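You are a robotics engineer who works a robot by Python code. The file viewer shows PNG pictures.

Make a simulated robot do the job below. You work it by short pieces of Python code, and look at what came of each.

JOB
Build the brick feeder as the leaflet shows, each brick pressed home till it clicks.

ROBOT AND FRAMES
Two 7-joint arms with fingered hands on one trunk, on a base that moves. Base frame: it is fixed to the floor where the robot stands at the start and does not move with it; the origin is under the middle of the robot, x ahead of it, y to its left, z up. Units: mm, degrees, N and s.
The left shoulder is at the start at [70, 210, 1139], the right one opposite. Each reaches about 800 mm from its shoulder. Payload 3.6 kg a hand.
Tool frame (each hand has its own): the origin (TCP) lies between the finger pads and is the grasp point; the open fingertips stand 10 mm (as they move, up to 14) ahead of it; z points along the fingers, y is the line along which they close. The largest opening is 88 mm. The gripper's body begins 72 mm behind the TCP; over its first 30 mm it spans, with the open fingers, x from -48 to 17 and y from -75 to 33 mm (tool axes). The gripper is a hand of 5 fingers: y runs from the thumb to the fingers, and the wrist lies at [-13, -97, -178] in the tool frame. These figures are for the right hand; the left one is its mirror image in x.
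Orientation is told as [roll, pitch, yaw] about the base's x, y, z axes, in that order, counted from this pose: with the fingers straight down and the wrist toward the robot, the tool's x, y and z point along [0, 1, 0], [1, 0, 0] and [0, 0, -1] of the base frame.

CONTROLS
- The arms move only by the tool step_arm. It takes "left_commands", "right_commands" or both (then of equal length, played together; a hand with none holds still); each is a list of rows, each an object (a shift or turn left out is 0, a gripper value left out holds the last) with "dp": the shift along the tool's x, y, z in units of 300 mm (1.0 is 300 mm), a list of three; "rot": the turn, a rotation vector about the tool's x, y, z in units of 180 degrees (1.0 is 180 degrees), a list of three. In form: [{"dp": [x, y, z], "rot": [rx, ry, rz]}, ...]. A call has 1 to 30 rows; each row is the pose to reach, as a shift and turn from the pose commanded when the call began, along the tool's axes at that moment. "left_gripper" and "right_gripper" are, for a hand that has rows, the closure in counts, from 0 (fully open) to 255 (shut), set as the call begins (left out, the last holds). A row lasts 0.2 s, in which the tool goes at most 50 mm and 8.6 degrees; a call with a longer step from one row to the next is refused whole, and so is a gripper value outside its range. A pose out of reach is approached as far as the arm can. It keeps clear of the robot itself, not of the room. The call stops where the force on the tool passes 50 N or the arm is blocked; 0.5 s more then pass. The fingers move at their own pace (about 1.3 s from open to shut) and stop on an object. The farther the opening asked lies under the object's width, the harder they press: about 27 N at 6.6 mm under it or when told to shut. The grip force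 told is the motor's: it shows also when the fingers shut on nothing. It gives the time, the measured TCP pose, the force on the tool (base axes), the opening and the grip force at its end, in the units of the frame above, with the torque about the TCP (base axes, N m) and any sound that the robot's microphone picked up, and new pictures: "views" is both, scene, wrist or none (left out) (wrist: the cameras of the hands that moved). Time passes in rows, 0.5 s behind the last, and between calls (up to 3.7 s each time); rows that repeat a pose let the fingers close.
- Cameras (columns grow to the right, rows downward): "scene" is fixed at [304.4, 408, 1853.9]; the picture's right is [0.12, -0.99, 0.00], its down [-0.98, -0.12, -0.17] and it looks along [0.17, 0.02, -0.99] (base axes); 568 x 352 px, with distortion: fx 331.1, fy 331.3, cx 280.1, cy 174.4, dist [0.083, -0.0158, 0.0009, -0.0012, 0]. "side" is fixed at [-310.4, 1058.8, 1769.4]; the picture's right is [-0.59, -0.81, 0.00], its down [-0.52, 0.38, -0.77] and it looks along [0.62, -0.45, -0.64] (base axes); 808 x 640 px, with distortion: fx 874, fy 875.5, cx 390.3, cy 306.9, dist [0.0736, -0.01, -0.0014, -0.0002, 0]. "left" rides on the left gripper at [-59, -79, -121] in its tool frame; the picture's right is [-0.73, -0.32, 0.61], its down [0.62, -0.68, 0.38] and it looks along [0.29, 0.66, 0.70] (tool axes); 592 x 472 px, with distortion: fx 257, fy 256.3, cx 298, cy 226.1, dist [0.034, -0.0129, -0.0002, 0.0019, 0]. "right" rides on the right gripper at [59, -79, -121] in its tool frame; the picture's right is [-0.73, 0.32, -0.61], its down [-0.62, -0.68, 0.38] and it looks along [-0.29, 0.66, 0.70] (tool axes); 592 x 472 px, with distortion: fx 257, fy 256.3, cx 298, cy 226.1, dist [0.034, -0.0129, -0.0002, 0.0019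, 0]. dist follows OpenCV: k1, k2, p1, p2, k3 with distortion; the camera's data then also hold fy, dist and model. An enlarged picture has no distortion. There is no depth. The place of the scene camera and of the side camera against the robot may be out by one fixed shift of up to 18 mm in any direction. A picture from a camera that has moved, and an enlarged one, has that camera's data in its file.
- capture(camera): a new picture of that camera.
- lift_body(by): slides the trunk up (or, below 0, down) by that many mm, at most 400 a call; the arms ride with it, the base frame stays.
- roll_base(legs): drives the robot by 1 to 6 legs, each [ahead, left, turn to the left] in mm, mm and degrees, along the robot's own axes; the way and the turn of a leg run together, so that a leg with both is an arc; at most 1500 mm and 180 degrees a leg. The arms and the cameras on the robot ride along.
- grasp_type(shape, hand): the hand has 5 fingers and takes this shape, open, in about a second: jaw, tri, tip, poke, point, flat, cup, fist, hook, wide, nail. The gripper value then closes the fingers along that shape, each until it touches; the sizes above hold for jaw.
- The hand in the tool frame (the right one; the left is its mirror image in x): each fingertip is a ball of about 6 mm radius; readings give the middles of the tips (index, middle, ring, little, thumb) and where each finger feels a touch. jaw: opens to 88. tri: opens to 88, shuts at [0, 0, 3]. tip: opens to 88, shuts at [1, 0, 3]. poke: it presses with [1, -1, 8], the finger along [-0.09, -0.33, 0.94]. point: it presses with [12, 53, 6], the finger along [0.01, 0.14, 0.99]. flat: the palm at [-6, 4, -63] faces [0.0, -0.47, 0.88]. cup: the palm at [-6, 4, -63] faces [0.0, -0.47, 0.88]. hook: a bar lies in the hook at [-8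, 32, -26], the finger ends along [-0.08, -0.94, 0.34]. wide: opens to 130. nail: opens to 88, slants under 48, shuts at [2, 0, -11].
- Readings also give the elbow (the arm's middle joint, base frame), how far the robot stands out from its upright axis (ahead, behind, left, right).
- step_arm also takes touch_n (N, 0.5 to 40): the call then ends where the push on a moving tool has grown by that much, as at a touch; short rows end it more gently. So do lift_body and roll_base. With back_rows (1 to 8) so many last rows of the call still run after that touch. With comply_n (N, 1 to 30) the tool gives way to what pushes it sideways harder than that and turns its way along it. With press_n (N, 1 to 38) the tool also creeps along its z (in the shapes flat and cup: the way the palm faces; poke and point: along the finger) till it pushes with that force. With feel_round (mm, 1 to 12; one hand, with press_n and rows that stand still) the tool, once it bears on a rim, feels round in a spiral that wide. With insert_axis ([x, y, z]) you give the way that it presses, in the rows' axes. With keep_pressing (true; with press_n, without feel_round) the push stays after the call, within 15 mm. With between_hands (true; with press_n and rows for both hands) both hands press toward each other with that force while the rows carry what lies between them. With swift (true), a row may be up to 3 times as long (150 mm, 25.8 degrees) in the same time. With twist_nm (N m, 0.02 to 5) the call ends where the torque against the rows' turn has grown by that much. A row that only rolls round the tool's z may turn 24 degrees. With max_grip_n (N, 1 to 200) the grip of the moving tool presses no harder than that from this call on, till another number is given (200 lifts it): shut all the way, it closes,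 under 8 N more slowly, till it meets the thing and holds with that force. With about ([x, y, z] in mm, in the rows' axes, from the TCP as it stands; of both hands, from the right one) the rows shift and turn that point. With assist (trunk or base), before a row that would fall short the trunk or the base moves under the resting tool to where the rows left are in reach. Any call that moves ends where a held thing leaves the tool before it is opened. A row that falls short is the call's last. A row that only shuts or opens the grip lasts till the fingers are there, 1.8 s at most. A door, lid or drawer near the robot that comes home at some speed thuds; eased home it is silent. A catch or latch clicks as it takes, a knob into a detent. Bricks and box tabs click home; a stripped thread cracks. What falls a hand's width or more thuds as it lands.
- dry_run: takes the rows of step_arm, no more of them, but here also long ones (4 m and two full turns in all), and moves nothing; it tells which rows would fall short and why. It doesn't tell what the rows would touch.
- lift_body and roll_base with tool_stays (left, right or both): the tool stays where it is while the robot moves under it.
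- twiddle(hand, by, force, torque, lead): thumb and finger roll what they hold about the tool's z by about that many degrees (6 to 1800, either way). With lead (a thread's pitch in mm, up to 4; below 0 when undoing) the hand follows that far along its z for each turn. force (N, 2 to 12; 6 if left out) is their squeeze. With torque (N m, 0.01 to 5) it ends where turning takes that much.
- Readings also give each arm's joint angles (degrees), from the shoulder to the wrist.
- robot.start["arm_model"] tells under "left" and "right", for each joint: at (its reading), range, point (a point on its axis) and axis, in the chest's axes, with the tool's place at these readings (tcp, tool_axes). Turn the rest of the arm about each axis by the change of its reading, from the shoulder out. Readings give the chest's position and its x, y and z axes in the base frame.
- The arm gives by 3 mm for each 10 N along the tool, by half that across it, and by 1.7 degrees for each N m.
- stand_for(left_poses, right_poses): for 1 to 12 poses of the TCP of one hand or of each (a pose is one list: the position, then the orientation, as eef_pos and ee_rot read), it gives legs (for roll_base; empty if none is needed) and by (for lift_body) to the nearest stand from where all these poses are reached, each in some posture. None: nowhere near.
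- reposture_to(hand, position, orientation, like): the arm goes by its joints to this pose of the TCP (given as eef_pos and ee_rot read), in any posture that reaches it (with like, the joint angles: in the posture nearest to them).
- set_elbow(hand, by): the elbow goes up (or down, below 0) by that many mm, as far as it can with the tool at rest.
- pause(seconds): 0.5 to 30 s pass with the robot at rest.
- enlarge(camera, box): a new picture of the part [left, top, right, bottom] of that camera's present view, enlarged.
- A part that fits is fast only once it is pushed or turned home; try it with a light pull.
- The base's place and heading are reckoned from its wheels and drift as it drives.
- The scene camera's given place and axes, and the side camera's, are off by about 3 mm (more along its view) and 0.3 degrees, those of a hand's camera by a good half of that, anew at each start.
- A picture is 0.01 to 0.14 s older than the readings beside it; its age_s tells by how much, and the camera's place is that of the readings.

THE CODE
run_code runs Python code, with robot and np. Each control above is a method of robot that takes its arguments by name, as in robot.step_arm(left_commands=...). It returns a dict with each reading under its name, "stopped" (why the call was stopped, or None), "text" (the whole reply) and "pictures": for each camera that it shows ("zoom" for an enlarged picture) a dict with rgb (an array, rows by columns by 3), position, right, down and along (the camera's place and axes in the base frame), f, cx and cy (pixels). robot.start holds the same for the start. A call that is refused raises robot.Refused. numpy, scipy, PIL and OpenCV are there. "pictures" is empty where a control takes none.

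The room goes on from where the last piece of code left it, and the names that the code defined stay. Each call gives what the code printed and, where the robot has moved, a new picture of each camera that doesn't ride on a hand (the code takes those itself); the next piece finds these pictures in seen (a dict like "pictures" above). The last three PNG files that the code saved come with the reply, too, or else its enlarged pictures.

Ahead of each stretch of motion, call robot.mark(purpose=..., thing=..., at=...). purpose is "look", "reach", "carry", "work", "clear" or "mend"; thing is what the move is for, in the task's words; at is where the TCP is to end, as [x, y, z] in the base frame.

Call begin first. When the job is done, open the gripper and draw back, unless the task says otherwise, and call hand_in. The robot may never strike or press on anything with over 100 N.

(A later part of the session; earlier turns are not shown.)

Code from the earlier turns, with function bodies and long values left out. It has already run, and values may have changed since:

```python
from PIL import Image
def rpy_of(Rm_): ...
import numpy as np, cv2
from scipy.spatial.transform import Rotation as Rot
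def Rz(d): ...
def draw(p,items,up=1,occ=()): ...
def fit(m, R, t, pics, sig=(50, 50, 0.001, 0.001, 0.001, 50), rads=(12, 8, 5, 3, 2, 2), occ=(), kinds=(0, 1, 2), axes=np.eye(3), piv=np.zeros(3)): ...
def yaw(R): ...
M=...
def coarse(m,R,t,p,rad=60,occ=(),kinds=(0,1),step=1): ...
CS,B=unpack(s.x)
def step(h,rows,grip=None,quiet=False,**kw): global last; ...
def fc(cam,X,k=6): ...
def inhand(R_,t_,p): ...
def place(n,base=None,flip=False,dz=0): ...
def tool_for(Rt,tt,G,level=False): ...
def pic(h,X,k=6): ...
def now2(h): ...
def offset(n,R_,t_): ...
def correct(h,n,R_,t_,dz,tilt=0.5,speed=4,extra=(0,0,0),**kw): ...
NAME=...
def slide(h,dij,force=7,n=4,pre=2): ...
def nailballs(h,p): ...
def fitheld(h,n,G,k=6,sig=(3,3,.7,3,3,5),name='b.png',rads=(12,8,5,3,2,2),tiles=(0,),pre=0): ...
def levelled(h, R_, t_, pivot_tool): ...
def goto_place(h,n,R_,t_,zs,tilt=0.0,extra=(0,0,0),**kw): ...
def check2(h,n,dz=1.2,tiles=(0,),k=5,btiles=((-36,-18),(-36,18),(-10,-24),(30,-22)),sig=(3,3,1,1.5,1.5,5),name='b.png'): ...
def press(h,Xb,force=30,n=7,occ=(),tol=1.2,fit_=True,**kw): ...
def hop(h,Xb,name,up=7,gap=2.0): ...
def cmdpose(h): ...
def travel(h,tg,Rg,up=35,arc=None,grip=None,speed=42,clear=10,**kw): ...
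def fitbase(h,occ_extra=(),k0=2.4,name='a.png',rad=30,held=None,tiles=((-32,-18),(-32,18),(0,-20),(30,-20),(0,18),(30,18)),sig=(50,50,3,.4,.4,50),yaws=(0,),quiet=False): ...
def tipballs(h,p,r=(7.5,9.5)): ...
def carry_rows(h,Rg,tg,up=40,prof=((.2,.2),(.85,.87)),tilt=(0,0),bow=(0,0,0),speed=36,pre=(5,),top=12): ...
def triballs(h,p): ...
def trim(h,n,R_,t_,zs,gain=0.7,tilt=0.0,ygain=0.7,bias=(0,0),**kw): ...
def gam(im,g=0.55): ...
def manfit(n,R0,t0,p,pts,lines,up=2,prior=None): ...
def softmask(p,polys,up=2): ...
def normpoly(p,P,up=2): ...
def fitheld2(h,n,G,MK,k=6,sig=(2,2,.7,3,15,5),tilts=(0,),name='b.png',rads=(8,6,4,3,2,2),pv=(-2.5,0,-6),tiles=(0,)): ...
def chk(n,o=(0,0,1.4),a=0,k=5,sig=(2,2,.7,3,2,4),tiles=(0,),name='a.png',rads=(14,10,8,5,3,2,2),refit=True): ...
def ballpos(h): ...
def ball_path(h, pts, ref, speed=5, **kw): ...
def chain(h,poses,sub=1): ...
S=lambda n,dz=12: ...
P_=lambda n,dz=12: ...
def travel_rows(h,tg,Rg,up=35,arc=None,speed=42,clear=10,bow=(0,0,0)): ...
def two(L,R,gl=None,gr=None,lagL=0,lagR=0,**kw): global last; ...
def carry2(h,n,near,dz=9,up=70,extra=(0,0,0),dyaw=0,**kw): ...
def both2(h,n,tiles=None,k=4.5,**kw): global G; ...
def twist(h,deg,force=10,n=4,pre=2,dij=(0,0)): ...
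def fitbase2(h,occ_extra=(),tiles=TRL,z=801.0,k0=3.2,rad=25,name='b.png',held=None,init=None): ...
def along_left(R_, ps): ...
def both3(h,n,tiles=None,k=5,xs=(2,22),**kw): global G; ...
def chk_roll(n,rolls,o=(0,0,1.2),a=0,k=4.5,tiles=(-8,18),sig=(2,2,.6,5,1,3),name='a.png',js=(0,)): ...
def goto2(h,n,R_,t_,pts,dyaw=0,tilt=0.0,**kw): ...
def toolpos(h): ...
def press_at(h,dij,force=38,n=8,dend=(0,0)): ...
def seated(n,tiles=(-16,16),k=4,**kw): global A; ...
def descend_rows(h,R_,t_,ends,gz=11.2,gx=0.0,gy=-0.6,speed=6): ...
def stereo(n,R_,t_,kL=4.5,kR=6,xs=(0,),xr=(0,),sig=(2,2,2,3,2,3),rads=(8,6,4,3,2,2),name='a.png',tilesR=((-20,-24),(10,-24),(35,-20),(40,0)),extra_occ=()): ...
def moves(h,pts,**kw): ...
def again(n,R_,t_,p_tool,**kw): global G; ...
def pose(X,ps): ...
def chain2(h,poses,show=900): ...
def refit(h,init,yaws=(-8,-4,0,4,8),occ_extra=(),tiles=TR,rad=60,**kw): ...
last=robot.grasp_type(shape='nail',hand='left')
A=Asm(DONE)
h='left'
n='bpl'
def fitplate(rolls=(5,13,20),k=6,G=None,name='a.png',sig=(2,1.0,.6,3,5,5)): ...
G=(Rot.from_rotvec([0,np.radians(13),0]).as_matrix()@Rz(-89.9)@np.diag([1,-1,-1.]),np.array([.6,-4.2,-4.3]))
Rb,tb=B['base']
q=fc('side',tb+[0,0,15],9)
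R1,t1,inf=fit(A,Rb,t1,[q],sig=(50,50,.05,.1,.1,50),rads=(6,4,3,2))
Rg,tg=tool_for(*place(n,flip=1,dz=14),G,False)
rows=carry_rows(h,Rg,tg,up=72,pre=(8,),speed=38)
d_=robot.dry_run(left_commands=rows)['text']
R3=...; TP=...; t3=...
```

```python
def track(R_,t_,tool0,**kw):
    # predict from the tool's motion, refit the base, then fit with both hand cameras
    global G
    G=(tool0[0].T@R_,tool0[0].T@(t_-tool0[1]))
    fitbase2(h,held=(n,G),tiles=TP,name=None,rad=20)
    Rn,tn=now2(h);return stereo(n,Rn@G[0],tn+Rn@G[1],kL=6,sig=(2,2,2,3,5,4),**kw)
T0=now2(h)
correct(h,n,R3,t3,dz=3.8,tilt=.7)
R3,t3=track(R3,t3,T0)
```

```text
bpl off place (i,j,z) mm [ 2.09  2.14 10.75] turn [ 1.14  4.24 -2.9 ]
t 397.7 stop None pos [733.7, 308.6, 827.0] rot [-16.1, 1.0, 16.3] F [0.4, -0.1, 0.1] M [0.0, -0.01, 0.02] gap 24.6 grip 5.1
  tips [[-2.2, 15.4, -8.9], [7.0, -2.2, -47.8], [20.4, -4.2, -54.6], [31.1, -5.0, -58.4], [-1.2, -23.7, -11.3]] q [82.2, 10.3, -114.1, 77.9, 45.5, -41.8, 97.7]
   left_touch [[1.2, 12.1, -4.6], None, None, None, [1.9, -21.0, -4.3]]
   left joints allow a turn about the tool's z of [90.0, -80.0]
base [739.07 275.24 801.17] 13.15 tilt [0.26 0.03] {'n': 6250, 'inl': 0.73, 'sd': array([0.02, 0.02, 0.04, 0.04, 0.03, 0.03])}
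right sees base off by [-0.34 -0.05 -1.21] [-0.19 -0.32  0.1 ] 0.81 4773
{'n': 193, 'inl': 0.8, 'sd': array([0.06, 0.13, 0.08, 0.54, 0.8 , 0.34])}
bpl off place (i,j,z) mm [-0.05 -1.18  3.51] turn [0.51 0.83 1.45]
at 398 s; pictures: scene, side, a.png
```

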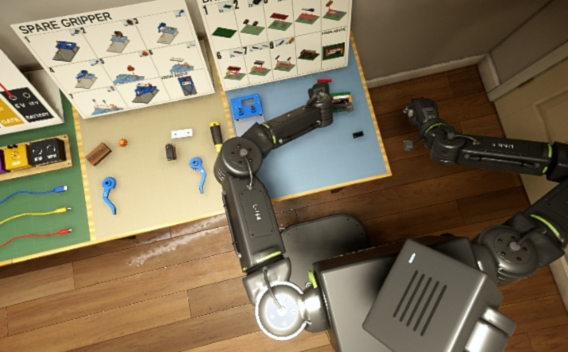

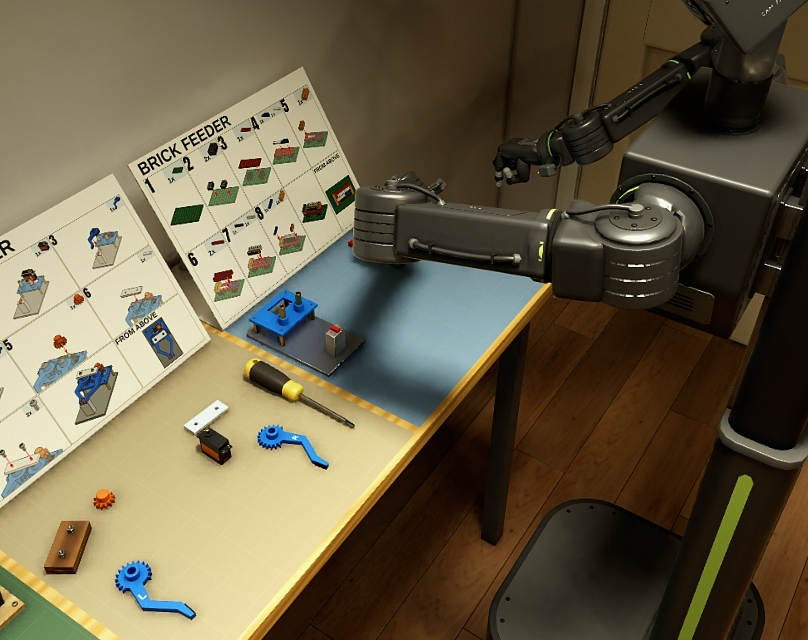

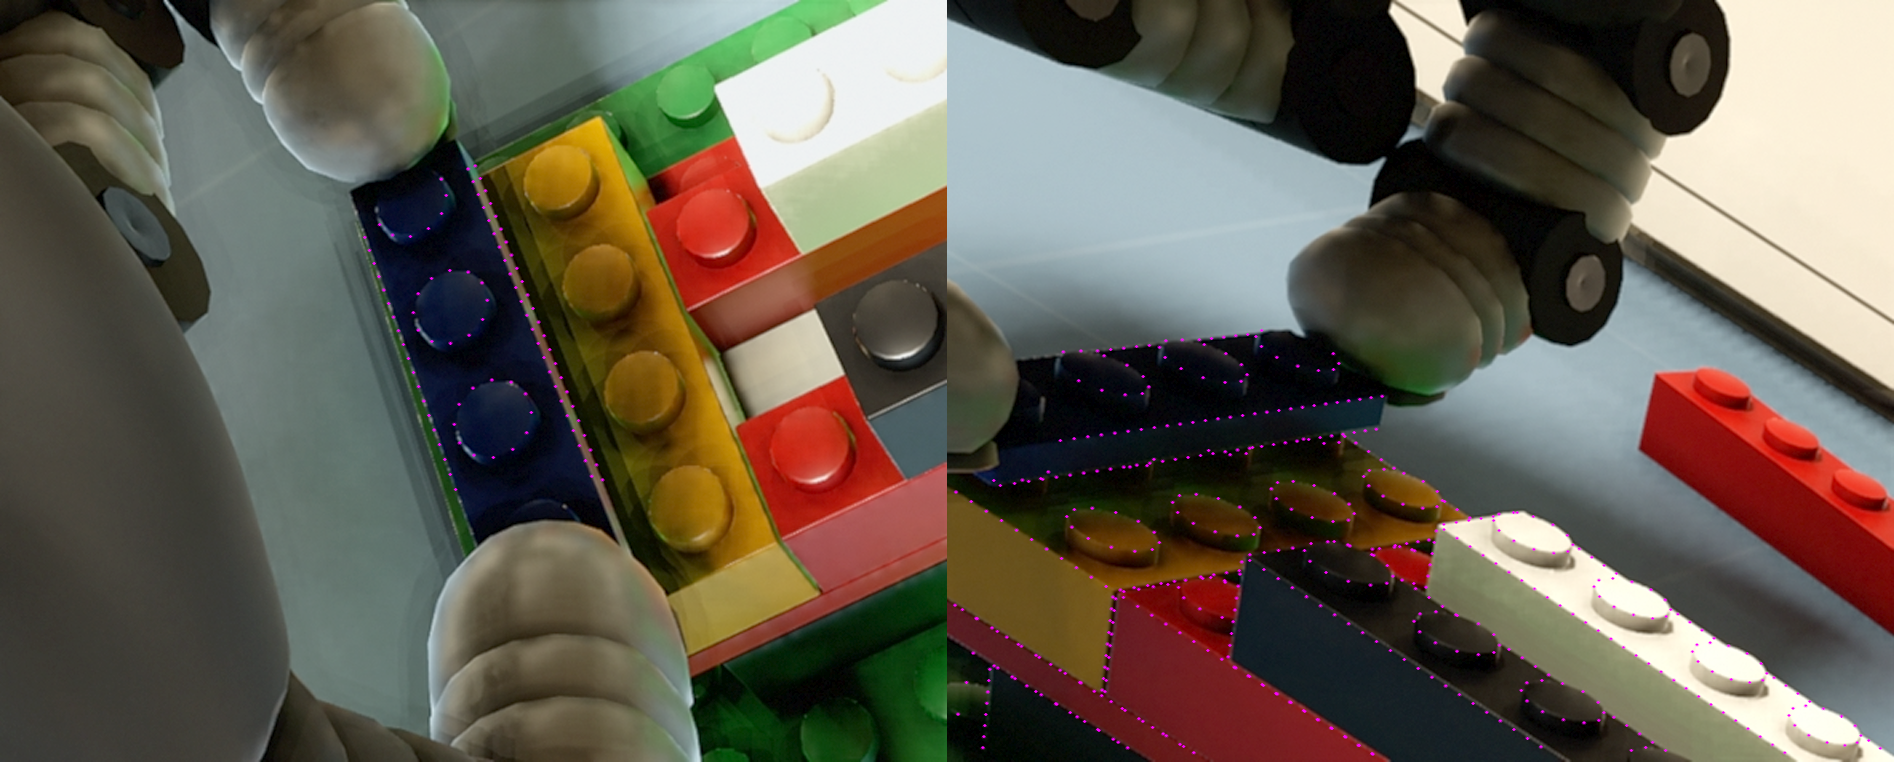

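```python
T0=now2(h)
trim(h,n,R3,t3,[2.9,2.3,2.3],gain=.85,ygain=.8,tilt=.3)
R3,t3=track(R3,t3,T0)
```

```text
bpl off place (i,j,z) mm [-0.05 -1.18  3.51] turn [0.51 0.83 1.45]
t 398.4 stop None pos [734.6, 310.2, 825.8] rot [-16.3, 1.1, 15.0] F [0.9, 0.6, 0.1] M [0.02, -0.01, 0.0] gap 24.6 grip 4.9
  tips [[-2.2, 15.4, -8.9], [7.0, -2.2, -47.8], [20.4, -4.2, -54.6], [31.1, -5.0, -58.4], [-1.2, -23.7, -11.3]] q [82.2, 10.6, -114.3, 77.6, 46.5, -40.2, 95.8]
   left_touch [[1.0, 11.9, -4.8], None, None, None, [2.4, -19.8, -4.7]]
   left joints allow a turn about the tool's z of [40.0, -80.0]
base [738.54 274.51 800.52] 13.06 tilt [ 0.3 -0. ] {'n': 6283, 'inl': 0.73, 'sd': array([0.02, 0.02, 0.04, 0.04, 0.03, 0.02])}
right sees base off by [ 0.17  0.7  -0.52] [-0.21 -0.35  0.2 ] 0.81 4766
{'n': 193, 'inl': 0.77, 'sd': array([0.06, 0.13, 0.09, 0.52, 0.84, 0.31])}
bpl off place (i,j,z) mm [-0.81 -0.95  2.63] turn [0.37 0.27 0.15]
at 398 s; pictures: scene, side, a.png
```

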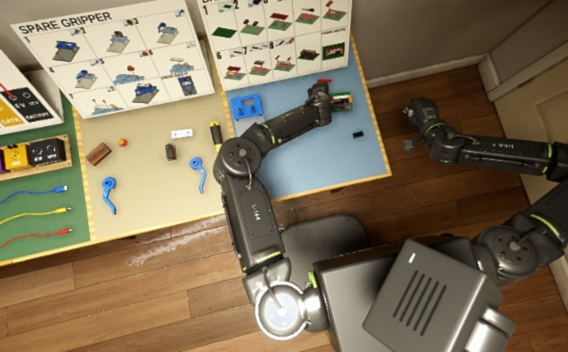

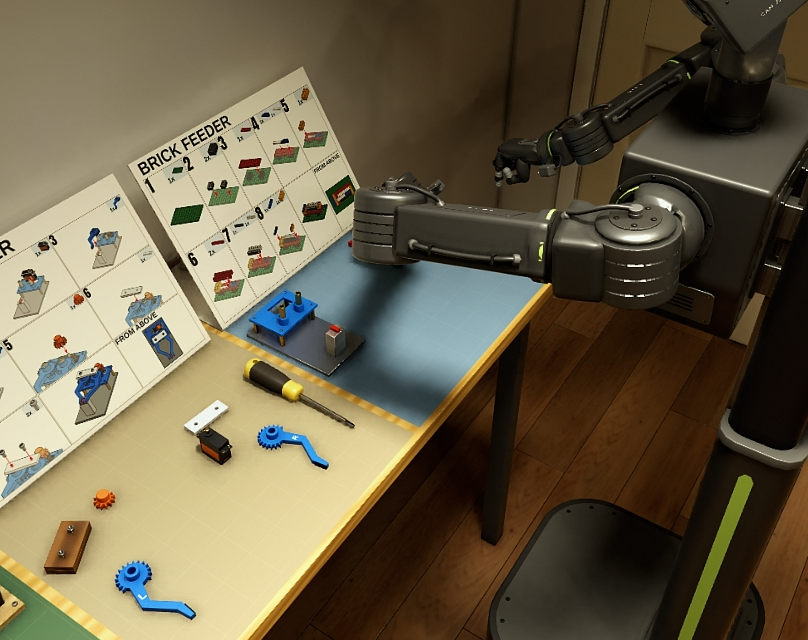

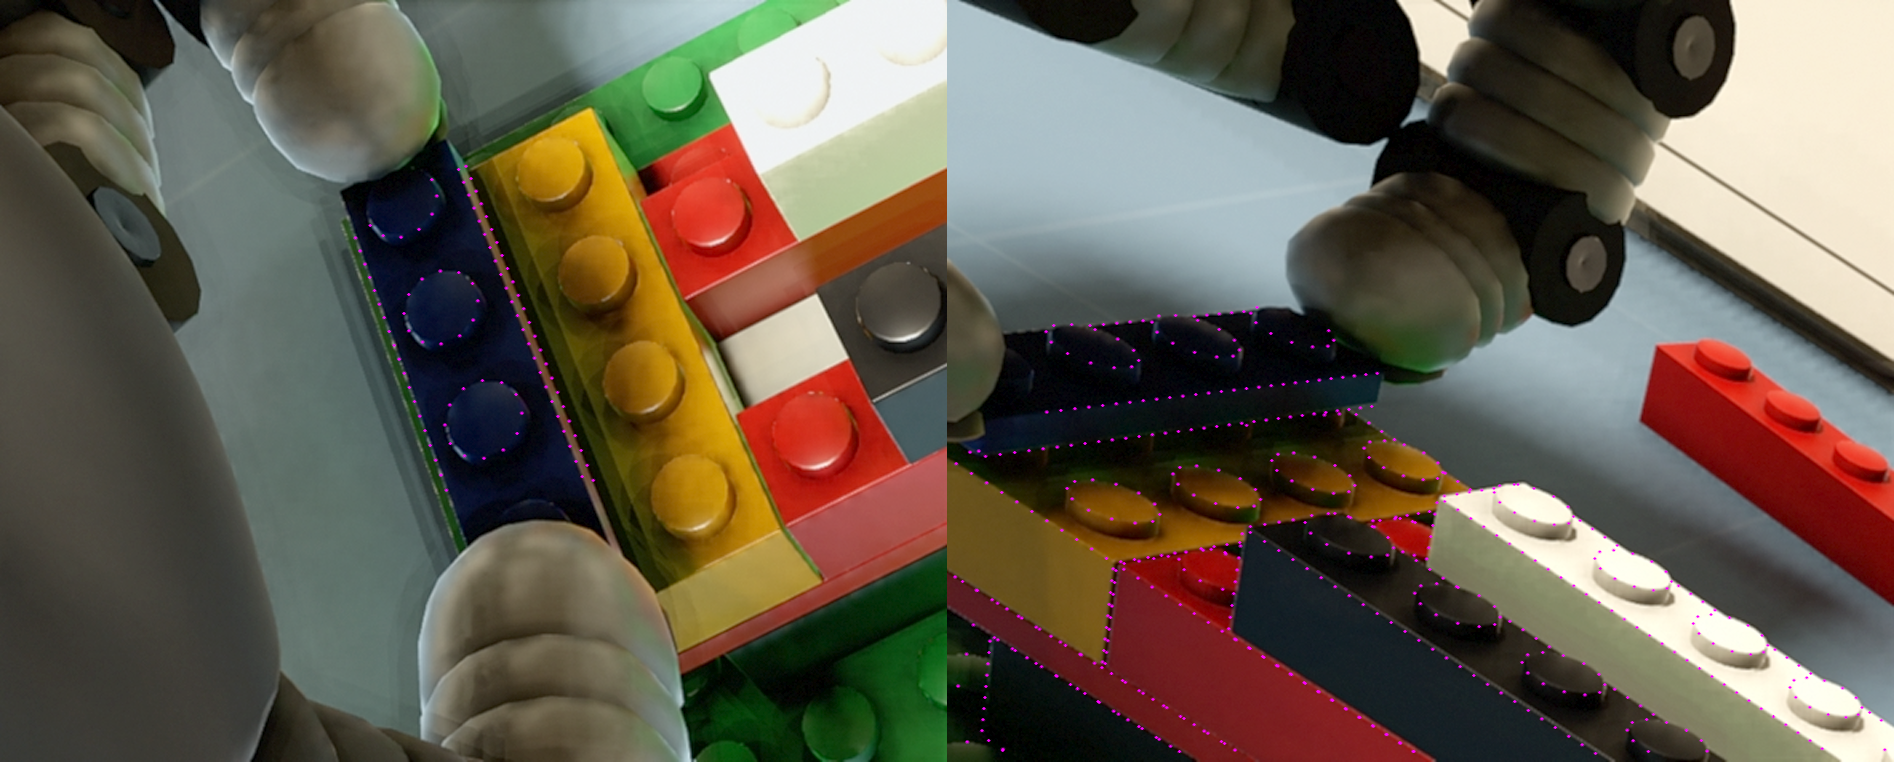

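```python
T0=now2(h)
moves(h,[(.7,.85,-.3),(.7,.85,-.5)])
R3,t3=track(R3,t3,T0)
```

```text
t 399.0 stop None pos [736.4, 309.8, 825.0] rot [-16.4, 1.3, 14.8] F [0.2, 0.0, -0.2] M [0.01, 0.03, -0.04] gap 24.6 grip 5.6
  tips [[-2.2, 15.4, -8.9], [7.0, -2.2, -47.8], [20.4, -4.2, -54.6], [31.1, -5.0, -58.4], [-1.2, -23.7, -11.3]] q [82.2, 10.3, -114.2, 76.7, 47.2, -39.8, 95.0]
   left_touch [[1.1, 11.7, -4.7], None, None, None, [1.8, -20.3, -4.1]]
   left joints allow a turn about the tool's z of [40.0, -80.0]
base [738.21 274.02 801.52] 13.09 tilt [0.22 0.13] {'n': 6359, 'inl': 0.73, 'sd': array([0.02, 0.02, 0.04, 0.04, 0.03, 0.02])}
right sees base off by [ 0.57  1.19 -1.49] [-0.07 -0.28  0.18] 0.8 4758
{'n': 193, 'inl': 0.8, 'sd': array([0.06, 0.13, 0.09, 0.53, 0.81, 0.32])}
bpl off place (i,j,z) mm [-0.07  1.32  2.89] turn [ 0.3   0.59 -0.02]
at 399 s; pictures: scene, side, a.png
```

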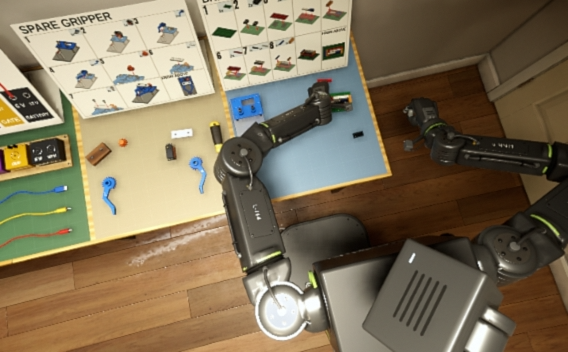

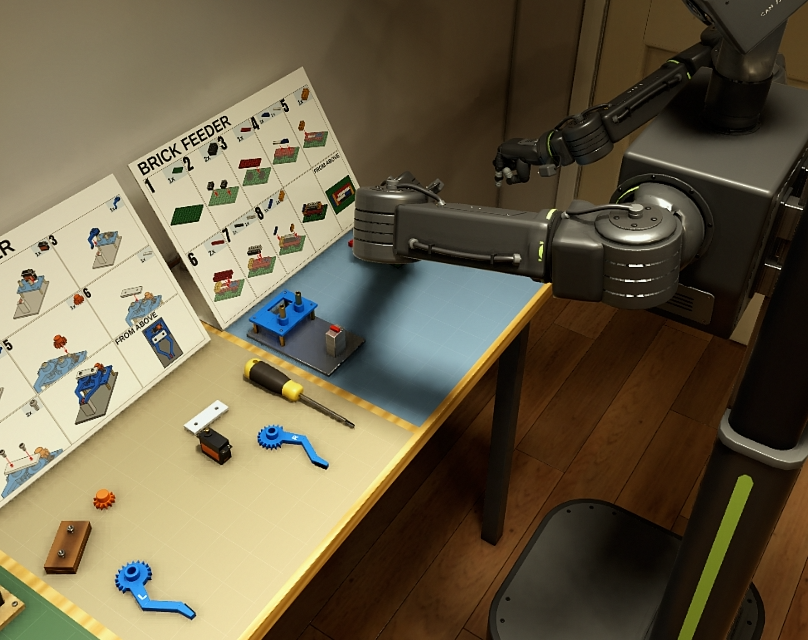

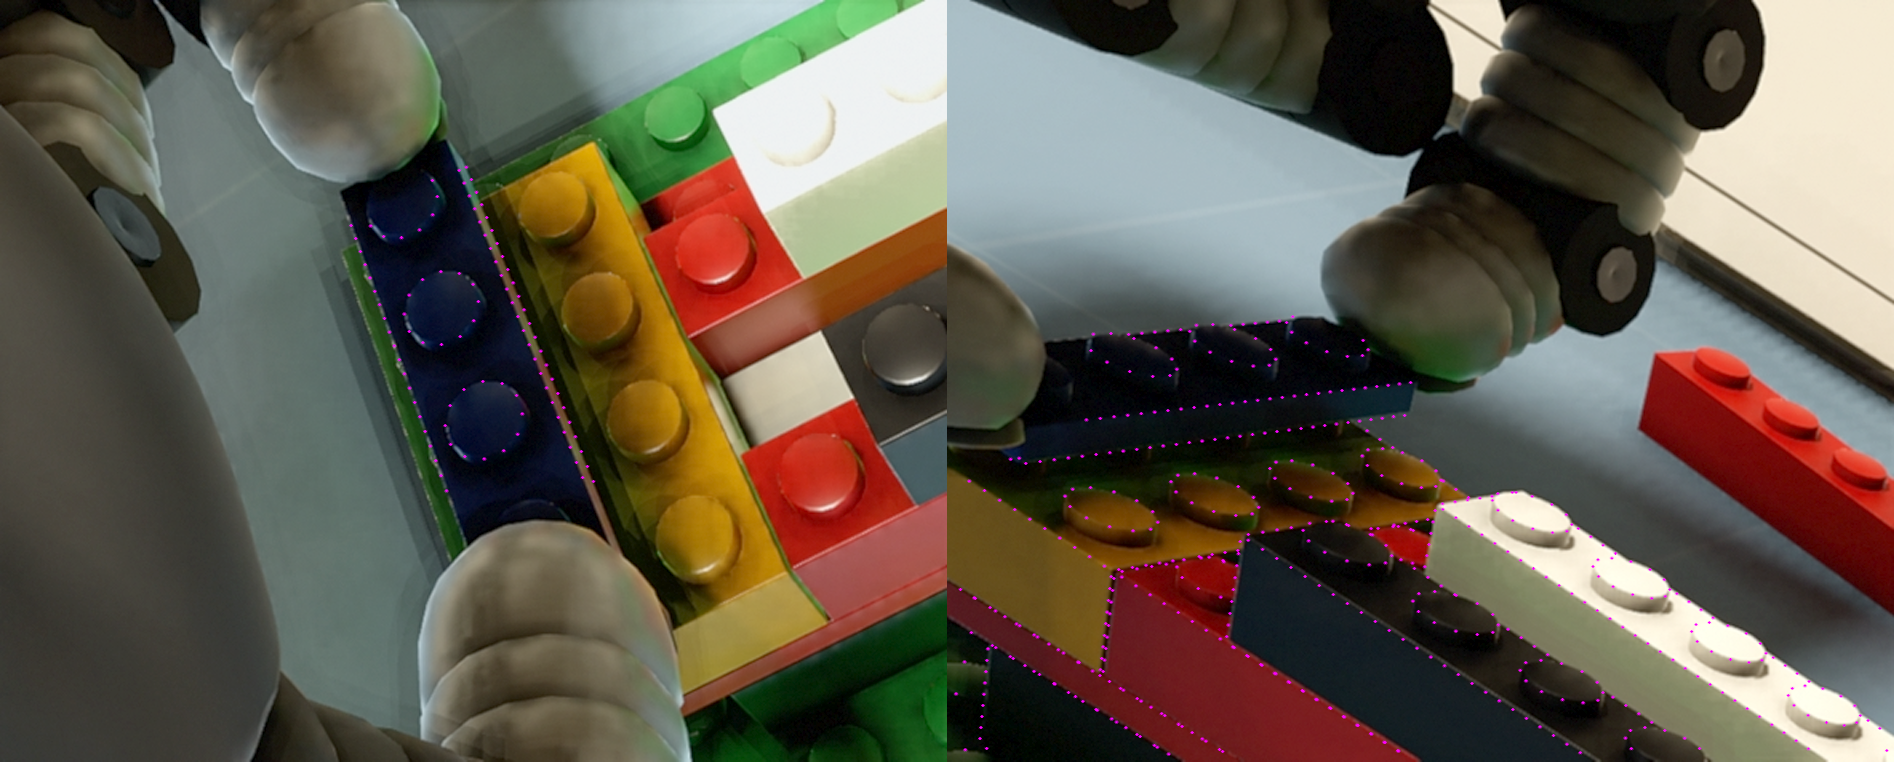

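```python
T0=now2(h)
moves(h,[(0,-1.0,-.5),(0,-1.0,-.9)])
R3,t3=track(R3,t3,T0)
```

```text
t 399.6 stop None pos [735.6, 308.8, 824.6] rot [-16.4, 1.3, 14.8] F [-0.8, -0.6, -0.1] M [-0.03, 0.01, 0.0] gap 24.6 grip 5.3
  tips [[-2.2, 15.4, -8.9], [7.0, -2.2, -47.8], [20.4, -4.2, -54.6], [31.1, -5.0, -58.4], [-1.2, -23.7, -11.3]] q [82.1, 10.4, -114.2, 77.1, 46.6, -40.1, 95.5]
   left_touch [[1.0, 11.7, -4.6], None, None, None, [2.1, -19.5, -4.1]]
   left joints allow a turn about the tool's z of [40.0, -80.0]
base [739.59 274.59 800.99] 13.19 tilt [ 0.25 -0.03] {'n': 6238, 'inl': 0.72, 'sd': array([0.02, 0.02, 0.04, 0.04, 0.03, 0.02])}
right sees base off by [-0.87  0.55 -1.  ] [-0.23 -0.3   0.07] 0.81 4770
{'n': 197, 'inl': 0.75, 'sd': array([0.06, 0.13, 0.09, 0.53, 0.84, 0.32])}
bpl off place (i,j,z) mm [ 0.19 -0.01  2.13] turn [0.3  0.68 0.01]
at 400 s; pictures: scene, side, a.png
```

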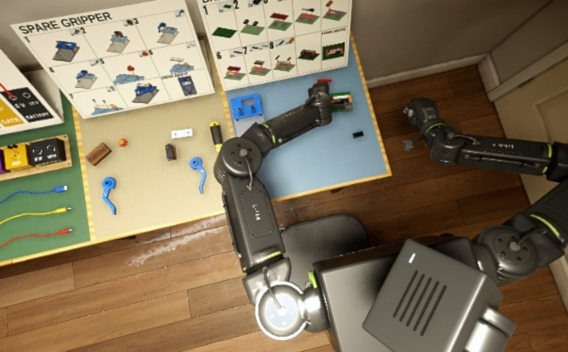

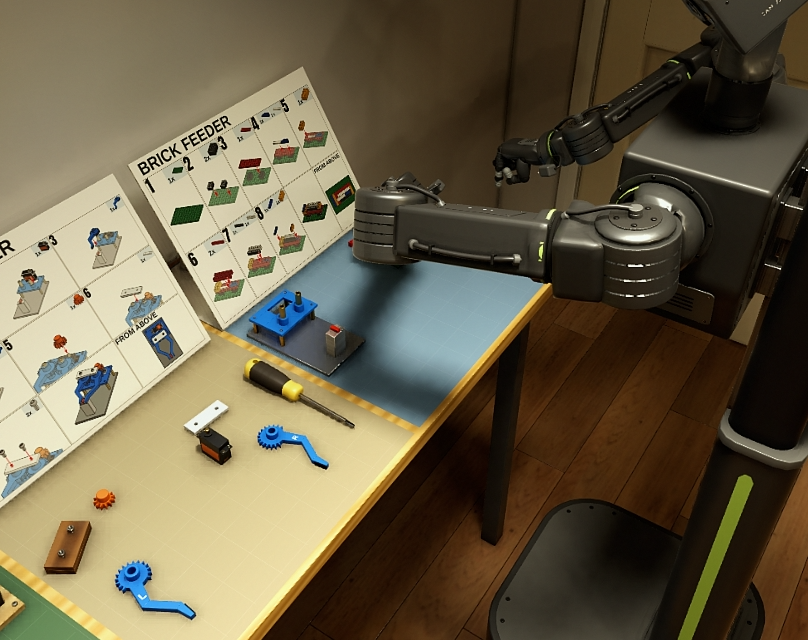

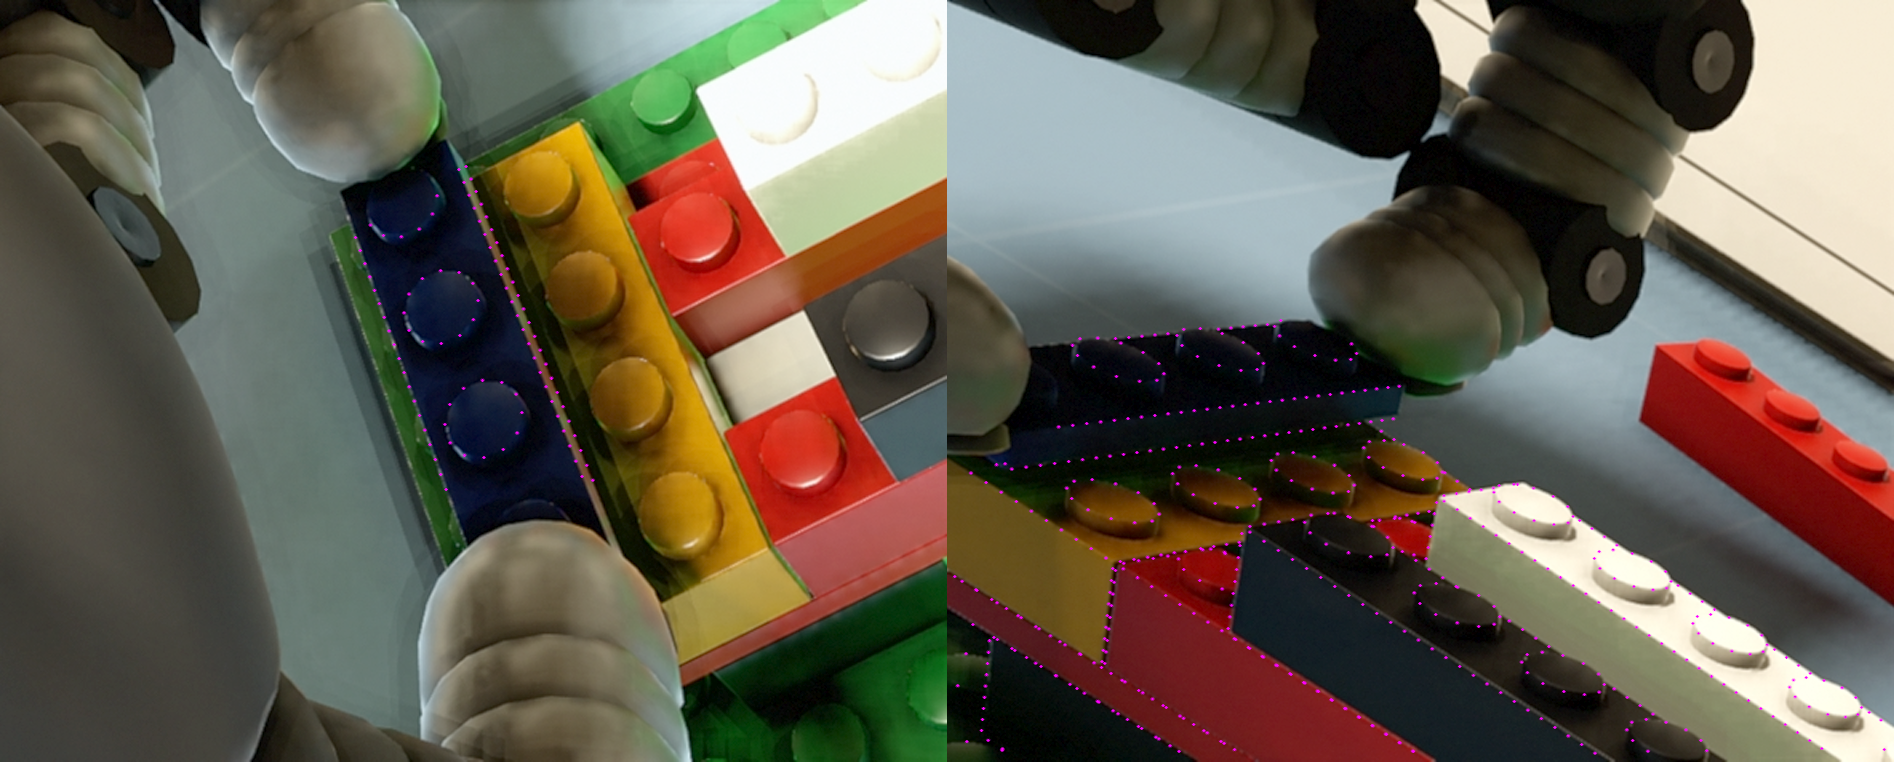

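```python
T0=now2(h)
moves(h,[(-.1,0,-1.15),(-.1,0,-1.15)])
R3,t3=track(R3,t3,T0)
```

```text
t 400.1 stop None pos [734.4, 309.7, 824.9] rot [-16.4, 1.3, 14.8] F [0.0, -0.3, 0.5] M [0.04, 0.03, -0.01] gap 24.6 grip 5.6
  tips [[-2.2, 15.4, -8.9], [7.0, -2.2, -47.8], [20.4, -4.2, -54.6], [31.1, -5.0, -58.4], [-1.2, -23.7, -11.3]] q [82.0, 10.5, -114.2, 77.0, 46.6, -39.9, 95.3]
   left_touch [[1.1, 11.6, -4.3], None, None, None, [2.4, -19.6, -4.3]]
   left joints allow a turn about the tool's z of [40.0, -80.0]
base [738.18 274.03 801.61] 13.16 tilt [0.21 0.13] {'n': 6253, 'inl': 0.72, 'sd': array([0.02, 0.02, 0.04, 0.04, 0.03, 0.02])}
right sees base off by [ 0.52  1.13 -1.62] [-0.08 -0.27  0.11] 0.8 4759
{'n': 195, 'inl': 0.76, 'sd': array([0.07, 0.13, 0.09, 0.57, 0.87, 0.33])}
bpl off place (i,j,z) mm [-0.63  0.03  1.7 ] turn [ 0.27 -1.25  0.11]
at 400 s; pictures: scene, side, a.png
```

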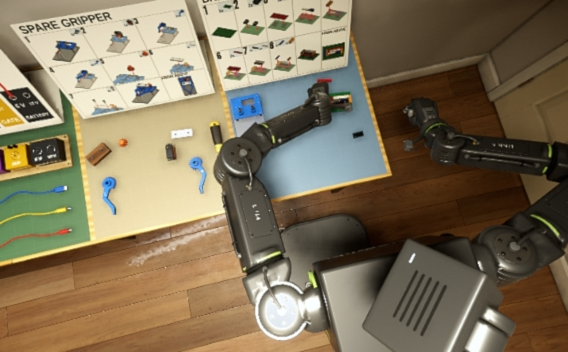

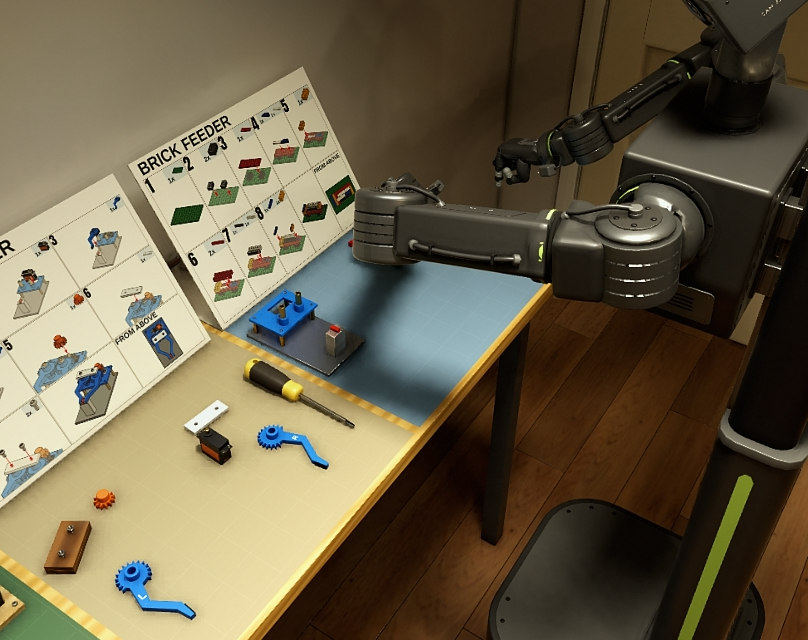

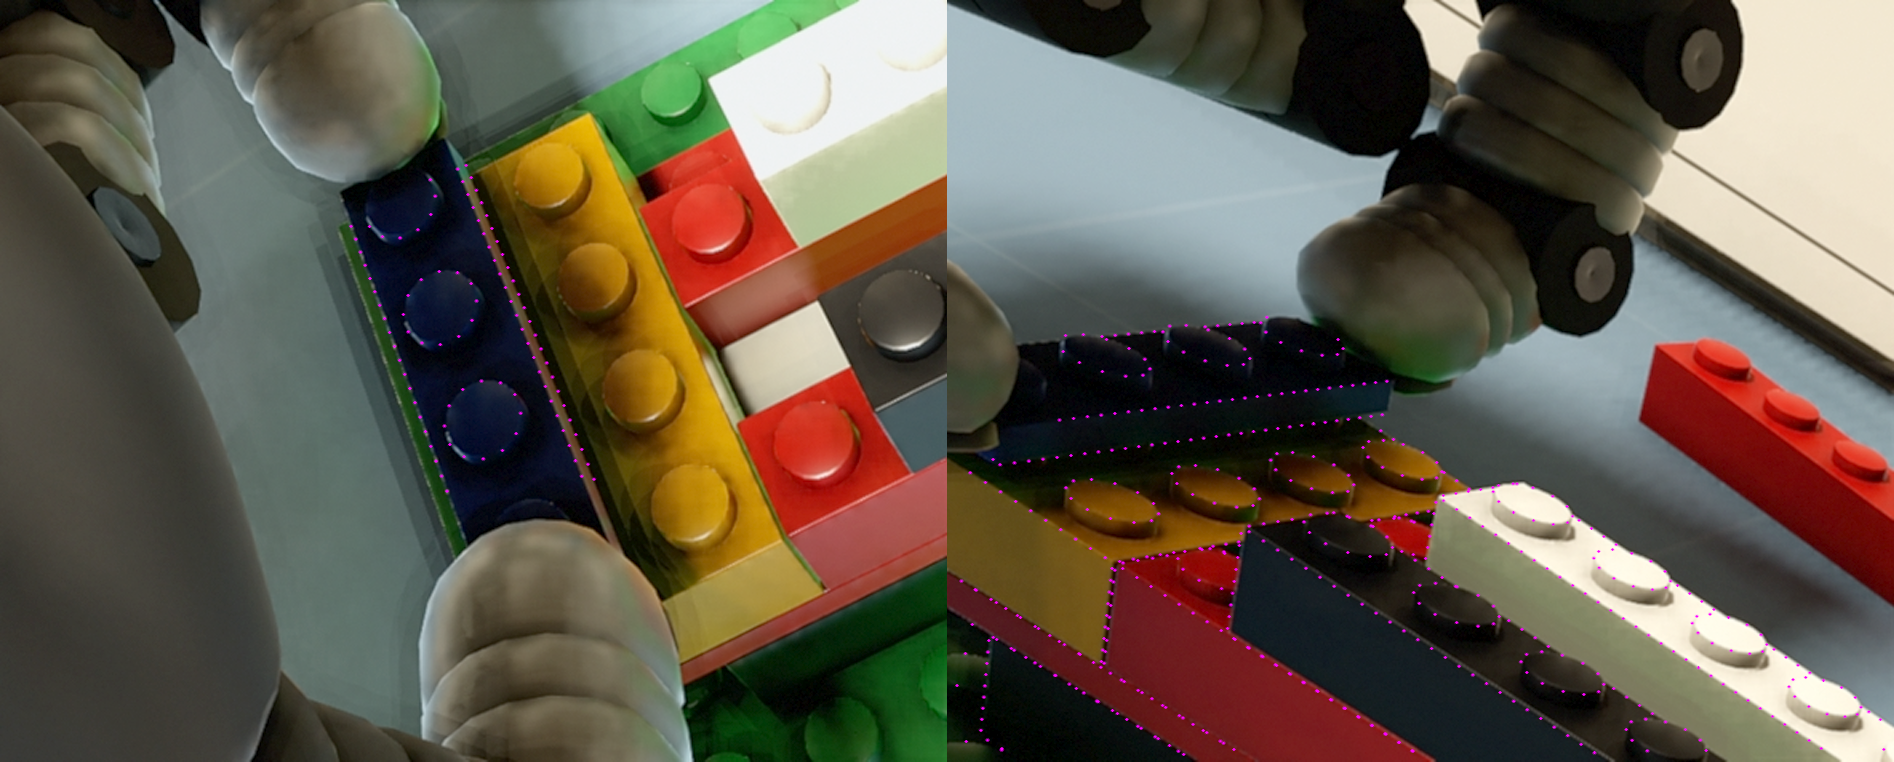

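```python
T0=now2(h)
moves(h,[(.8,0,.15),(.8,0,.15),(.8,0,-.35)])
R3,t3=track(R3,t3,T0)
```

```text
t 401.2 stop None pos [735.1, 307.9, 823.7] rot [-16.4, 1.3, 14.8] F [0.0, 0.8, 0.7] M [0.0, 0.01, -0.04] gap 25.3 grip 5.6
  tips [[-2.2, 16.5, -10.6], [7.0, -2.2, -47.8], [20.4, -4.2, -54.6], [31.1, -5.0, -58.4], [-2.6, -23.5, -10.9]] q [81.9, 10.4, -114.1, 76.9, 46.5, -39.9, 95.3]
   left_touch [[0.9, 11.8, -4.7], None, None, None, [0.9, -20.8, -5.0]]
   left joints allow a turn about the tool's z of [40.0, -80.0]
base [737.93 274.52 801.31] 13.13 tilt [0.2  0.11] {'n': 6078, 'inl': 0.72, 'sd': array([0.02, 0.02, 0.04, 0.04, 0.03, 0.03])}
right sees base off by [ 0.75  0.95 -1.31] [-0.12 -0.24  0.21] 0.8 4744
{'n': 195, 'inl': 0.73, 'sd': array([0.06, 0.13, 0.1 , 0.6 , 0.79, 0.27])}
bpl off place (i,j,z) mm [ 0.75 -0.02  1.56] turn [-1.97  1.2   3.92]
at 401 s; pictures: scene, side, a.png
```

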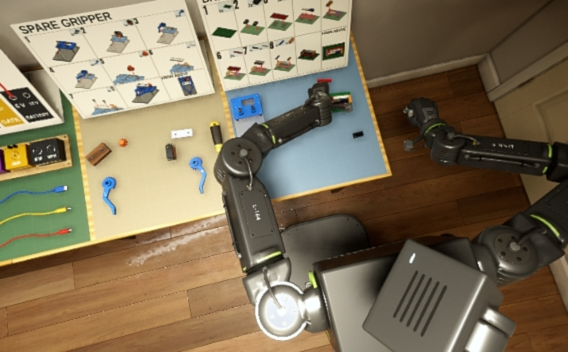

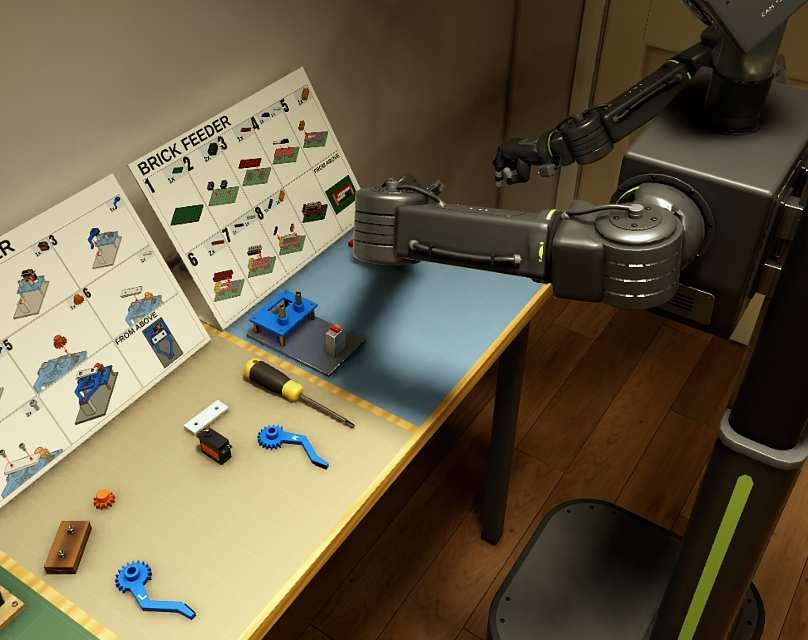

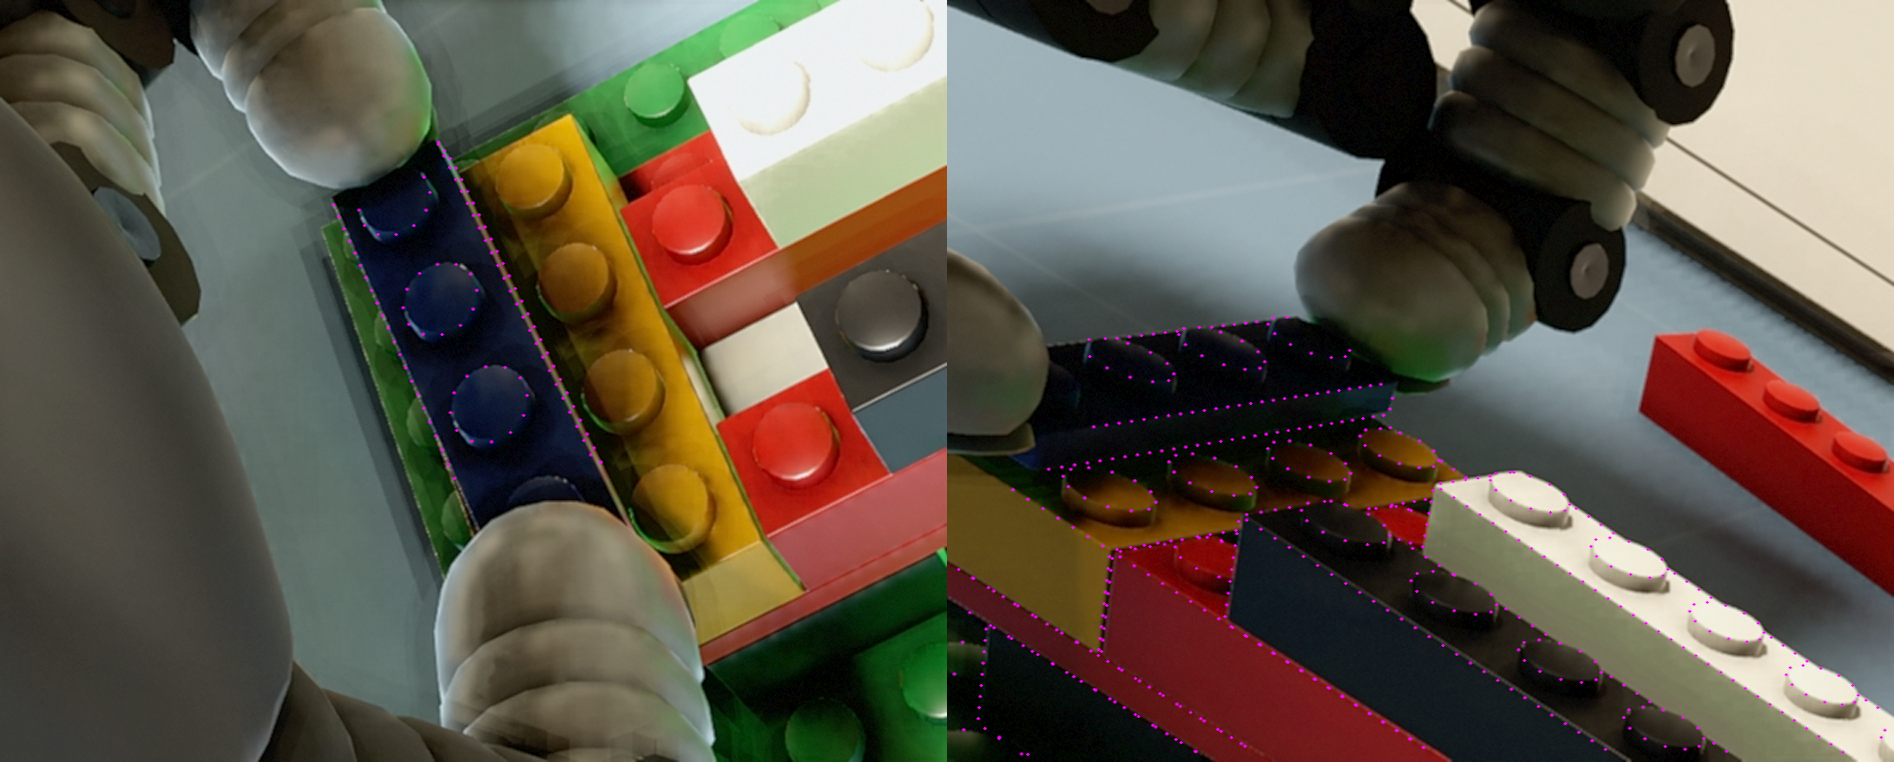

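```python
T0=now2(h);Rn,tn=T0
piv=place(n)[1]+B['base'][0]@np.array([0,12,1.2])
rows=[]
for a in (-1.5,-3,-4.3,-4.3):
    dR=Rz(a);tg=piv+dR@(tn-piv)
    rows.append(dict(dp=(Rn.T@(tg-tn)/300).tolist(),rot=(Rn.T@np.array([0,0,a/180])).tolist()))
step(h,rows)
R3,t3=track(R3,t3,T0)
```

```text
t 402.1 stop None pos [735.6, 309.9, 824.0] rot [-16.3, 1.3, 10.7] F [-0.9, -0.1, 2.0] M [0.04, -0.03, 0.04] gap 25.4 grip 5.1
  tips [[-2.4, 14.8, -9.6], [7.0, -2.2, -47.8], [20.4, -4.2, -54.6], [31.1, -5.0, -58.4], [-2.3, -24.6, -10.5]] q [82.4, 10.7, -114.9, 76.1, 49.4, -36.3, 89.7]
   left_touch [[1.1, 11.5, -5.9], None, None, None, [0.4, -19.9, -4.6]]
   left joints allow a turn about the tool's z of [80.0, -80.0]
base [738.09 275.78 800.87] 12.12 tilt [ 0.25 -0.02] {'n': 6253, 'inl': 0.72, 'sd': array([0.02, 0.02, 0.04, 0.04, 0.03, 0.03])}
right sees base off by [-0.    0.33 -0.83] [-0.26 -0.29  0.07] 0.8 4744
{'n': 183, 'inl': 0.79, 'sd': array([0.06, 0.15, 0.09, 0.59, 0.87, 0.32])}
bpl off place (i,j,z) mm [-0.07  0.1   1.25] turn [-1.05 -0.7  -0.05]
at 402 s; pictures: scene, side, a.png
```

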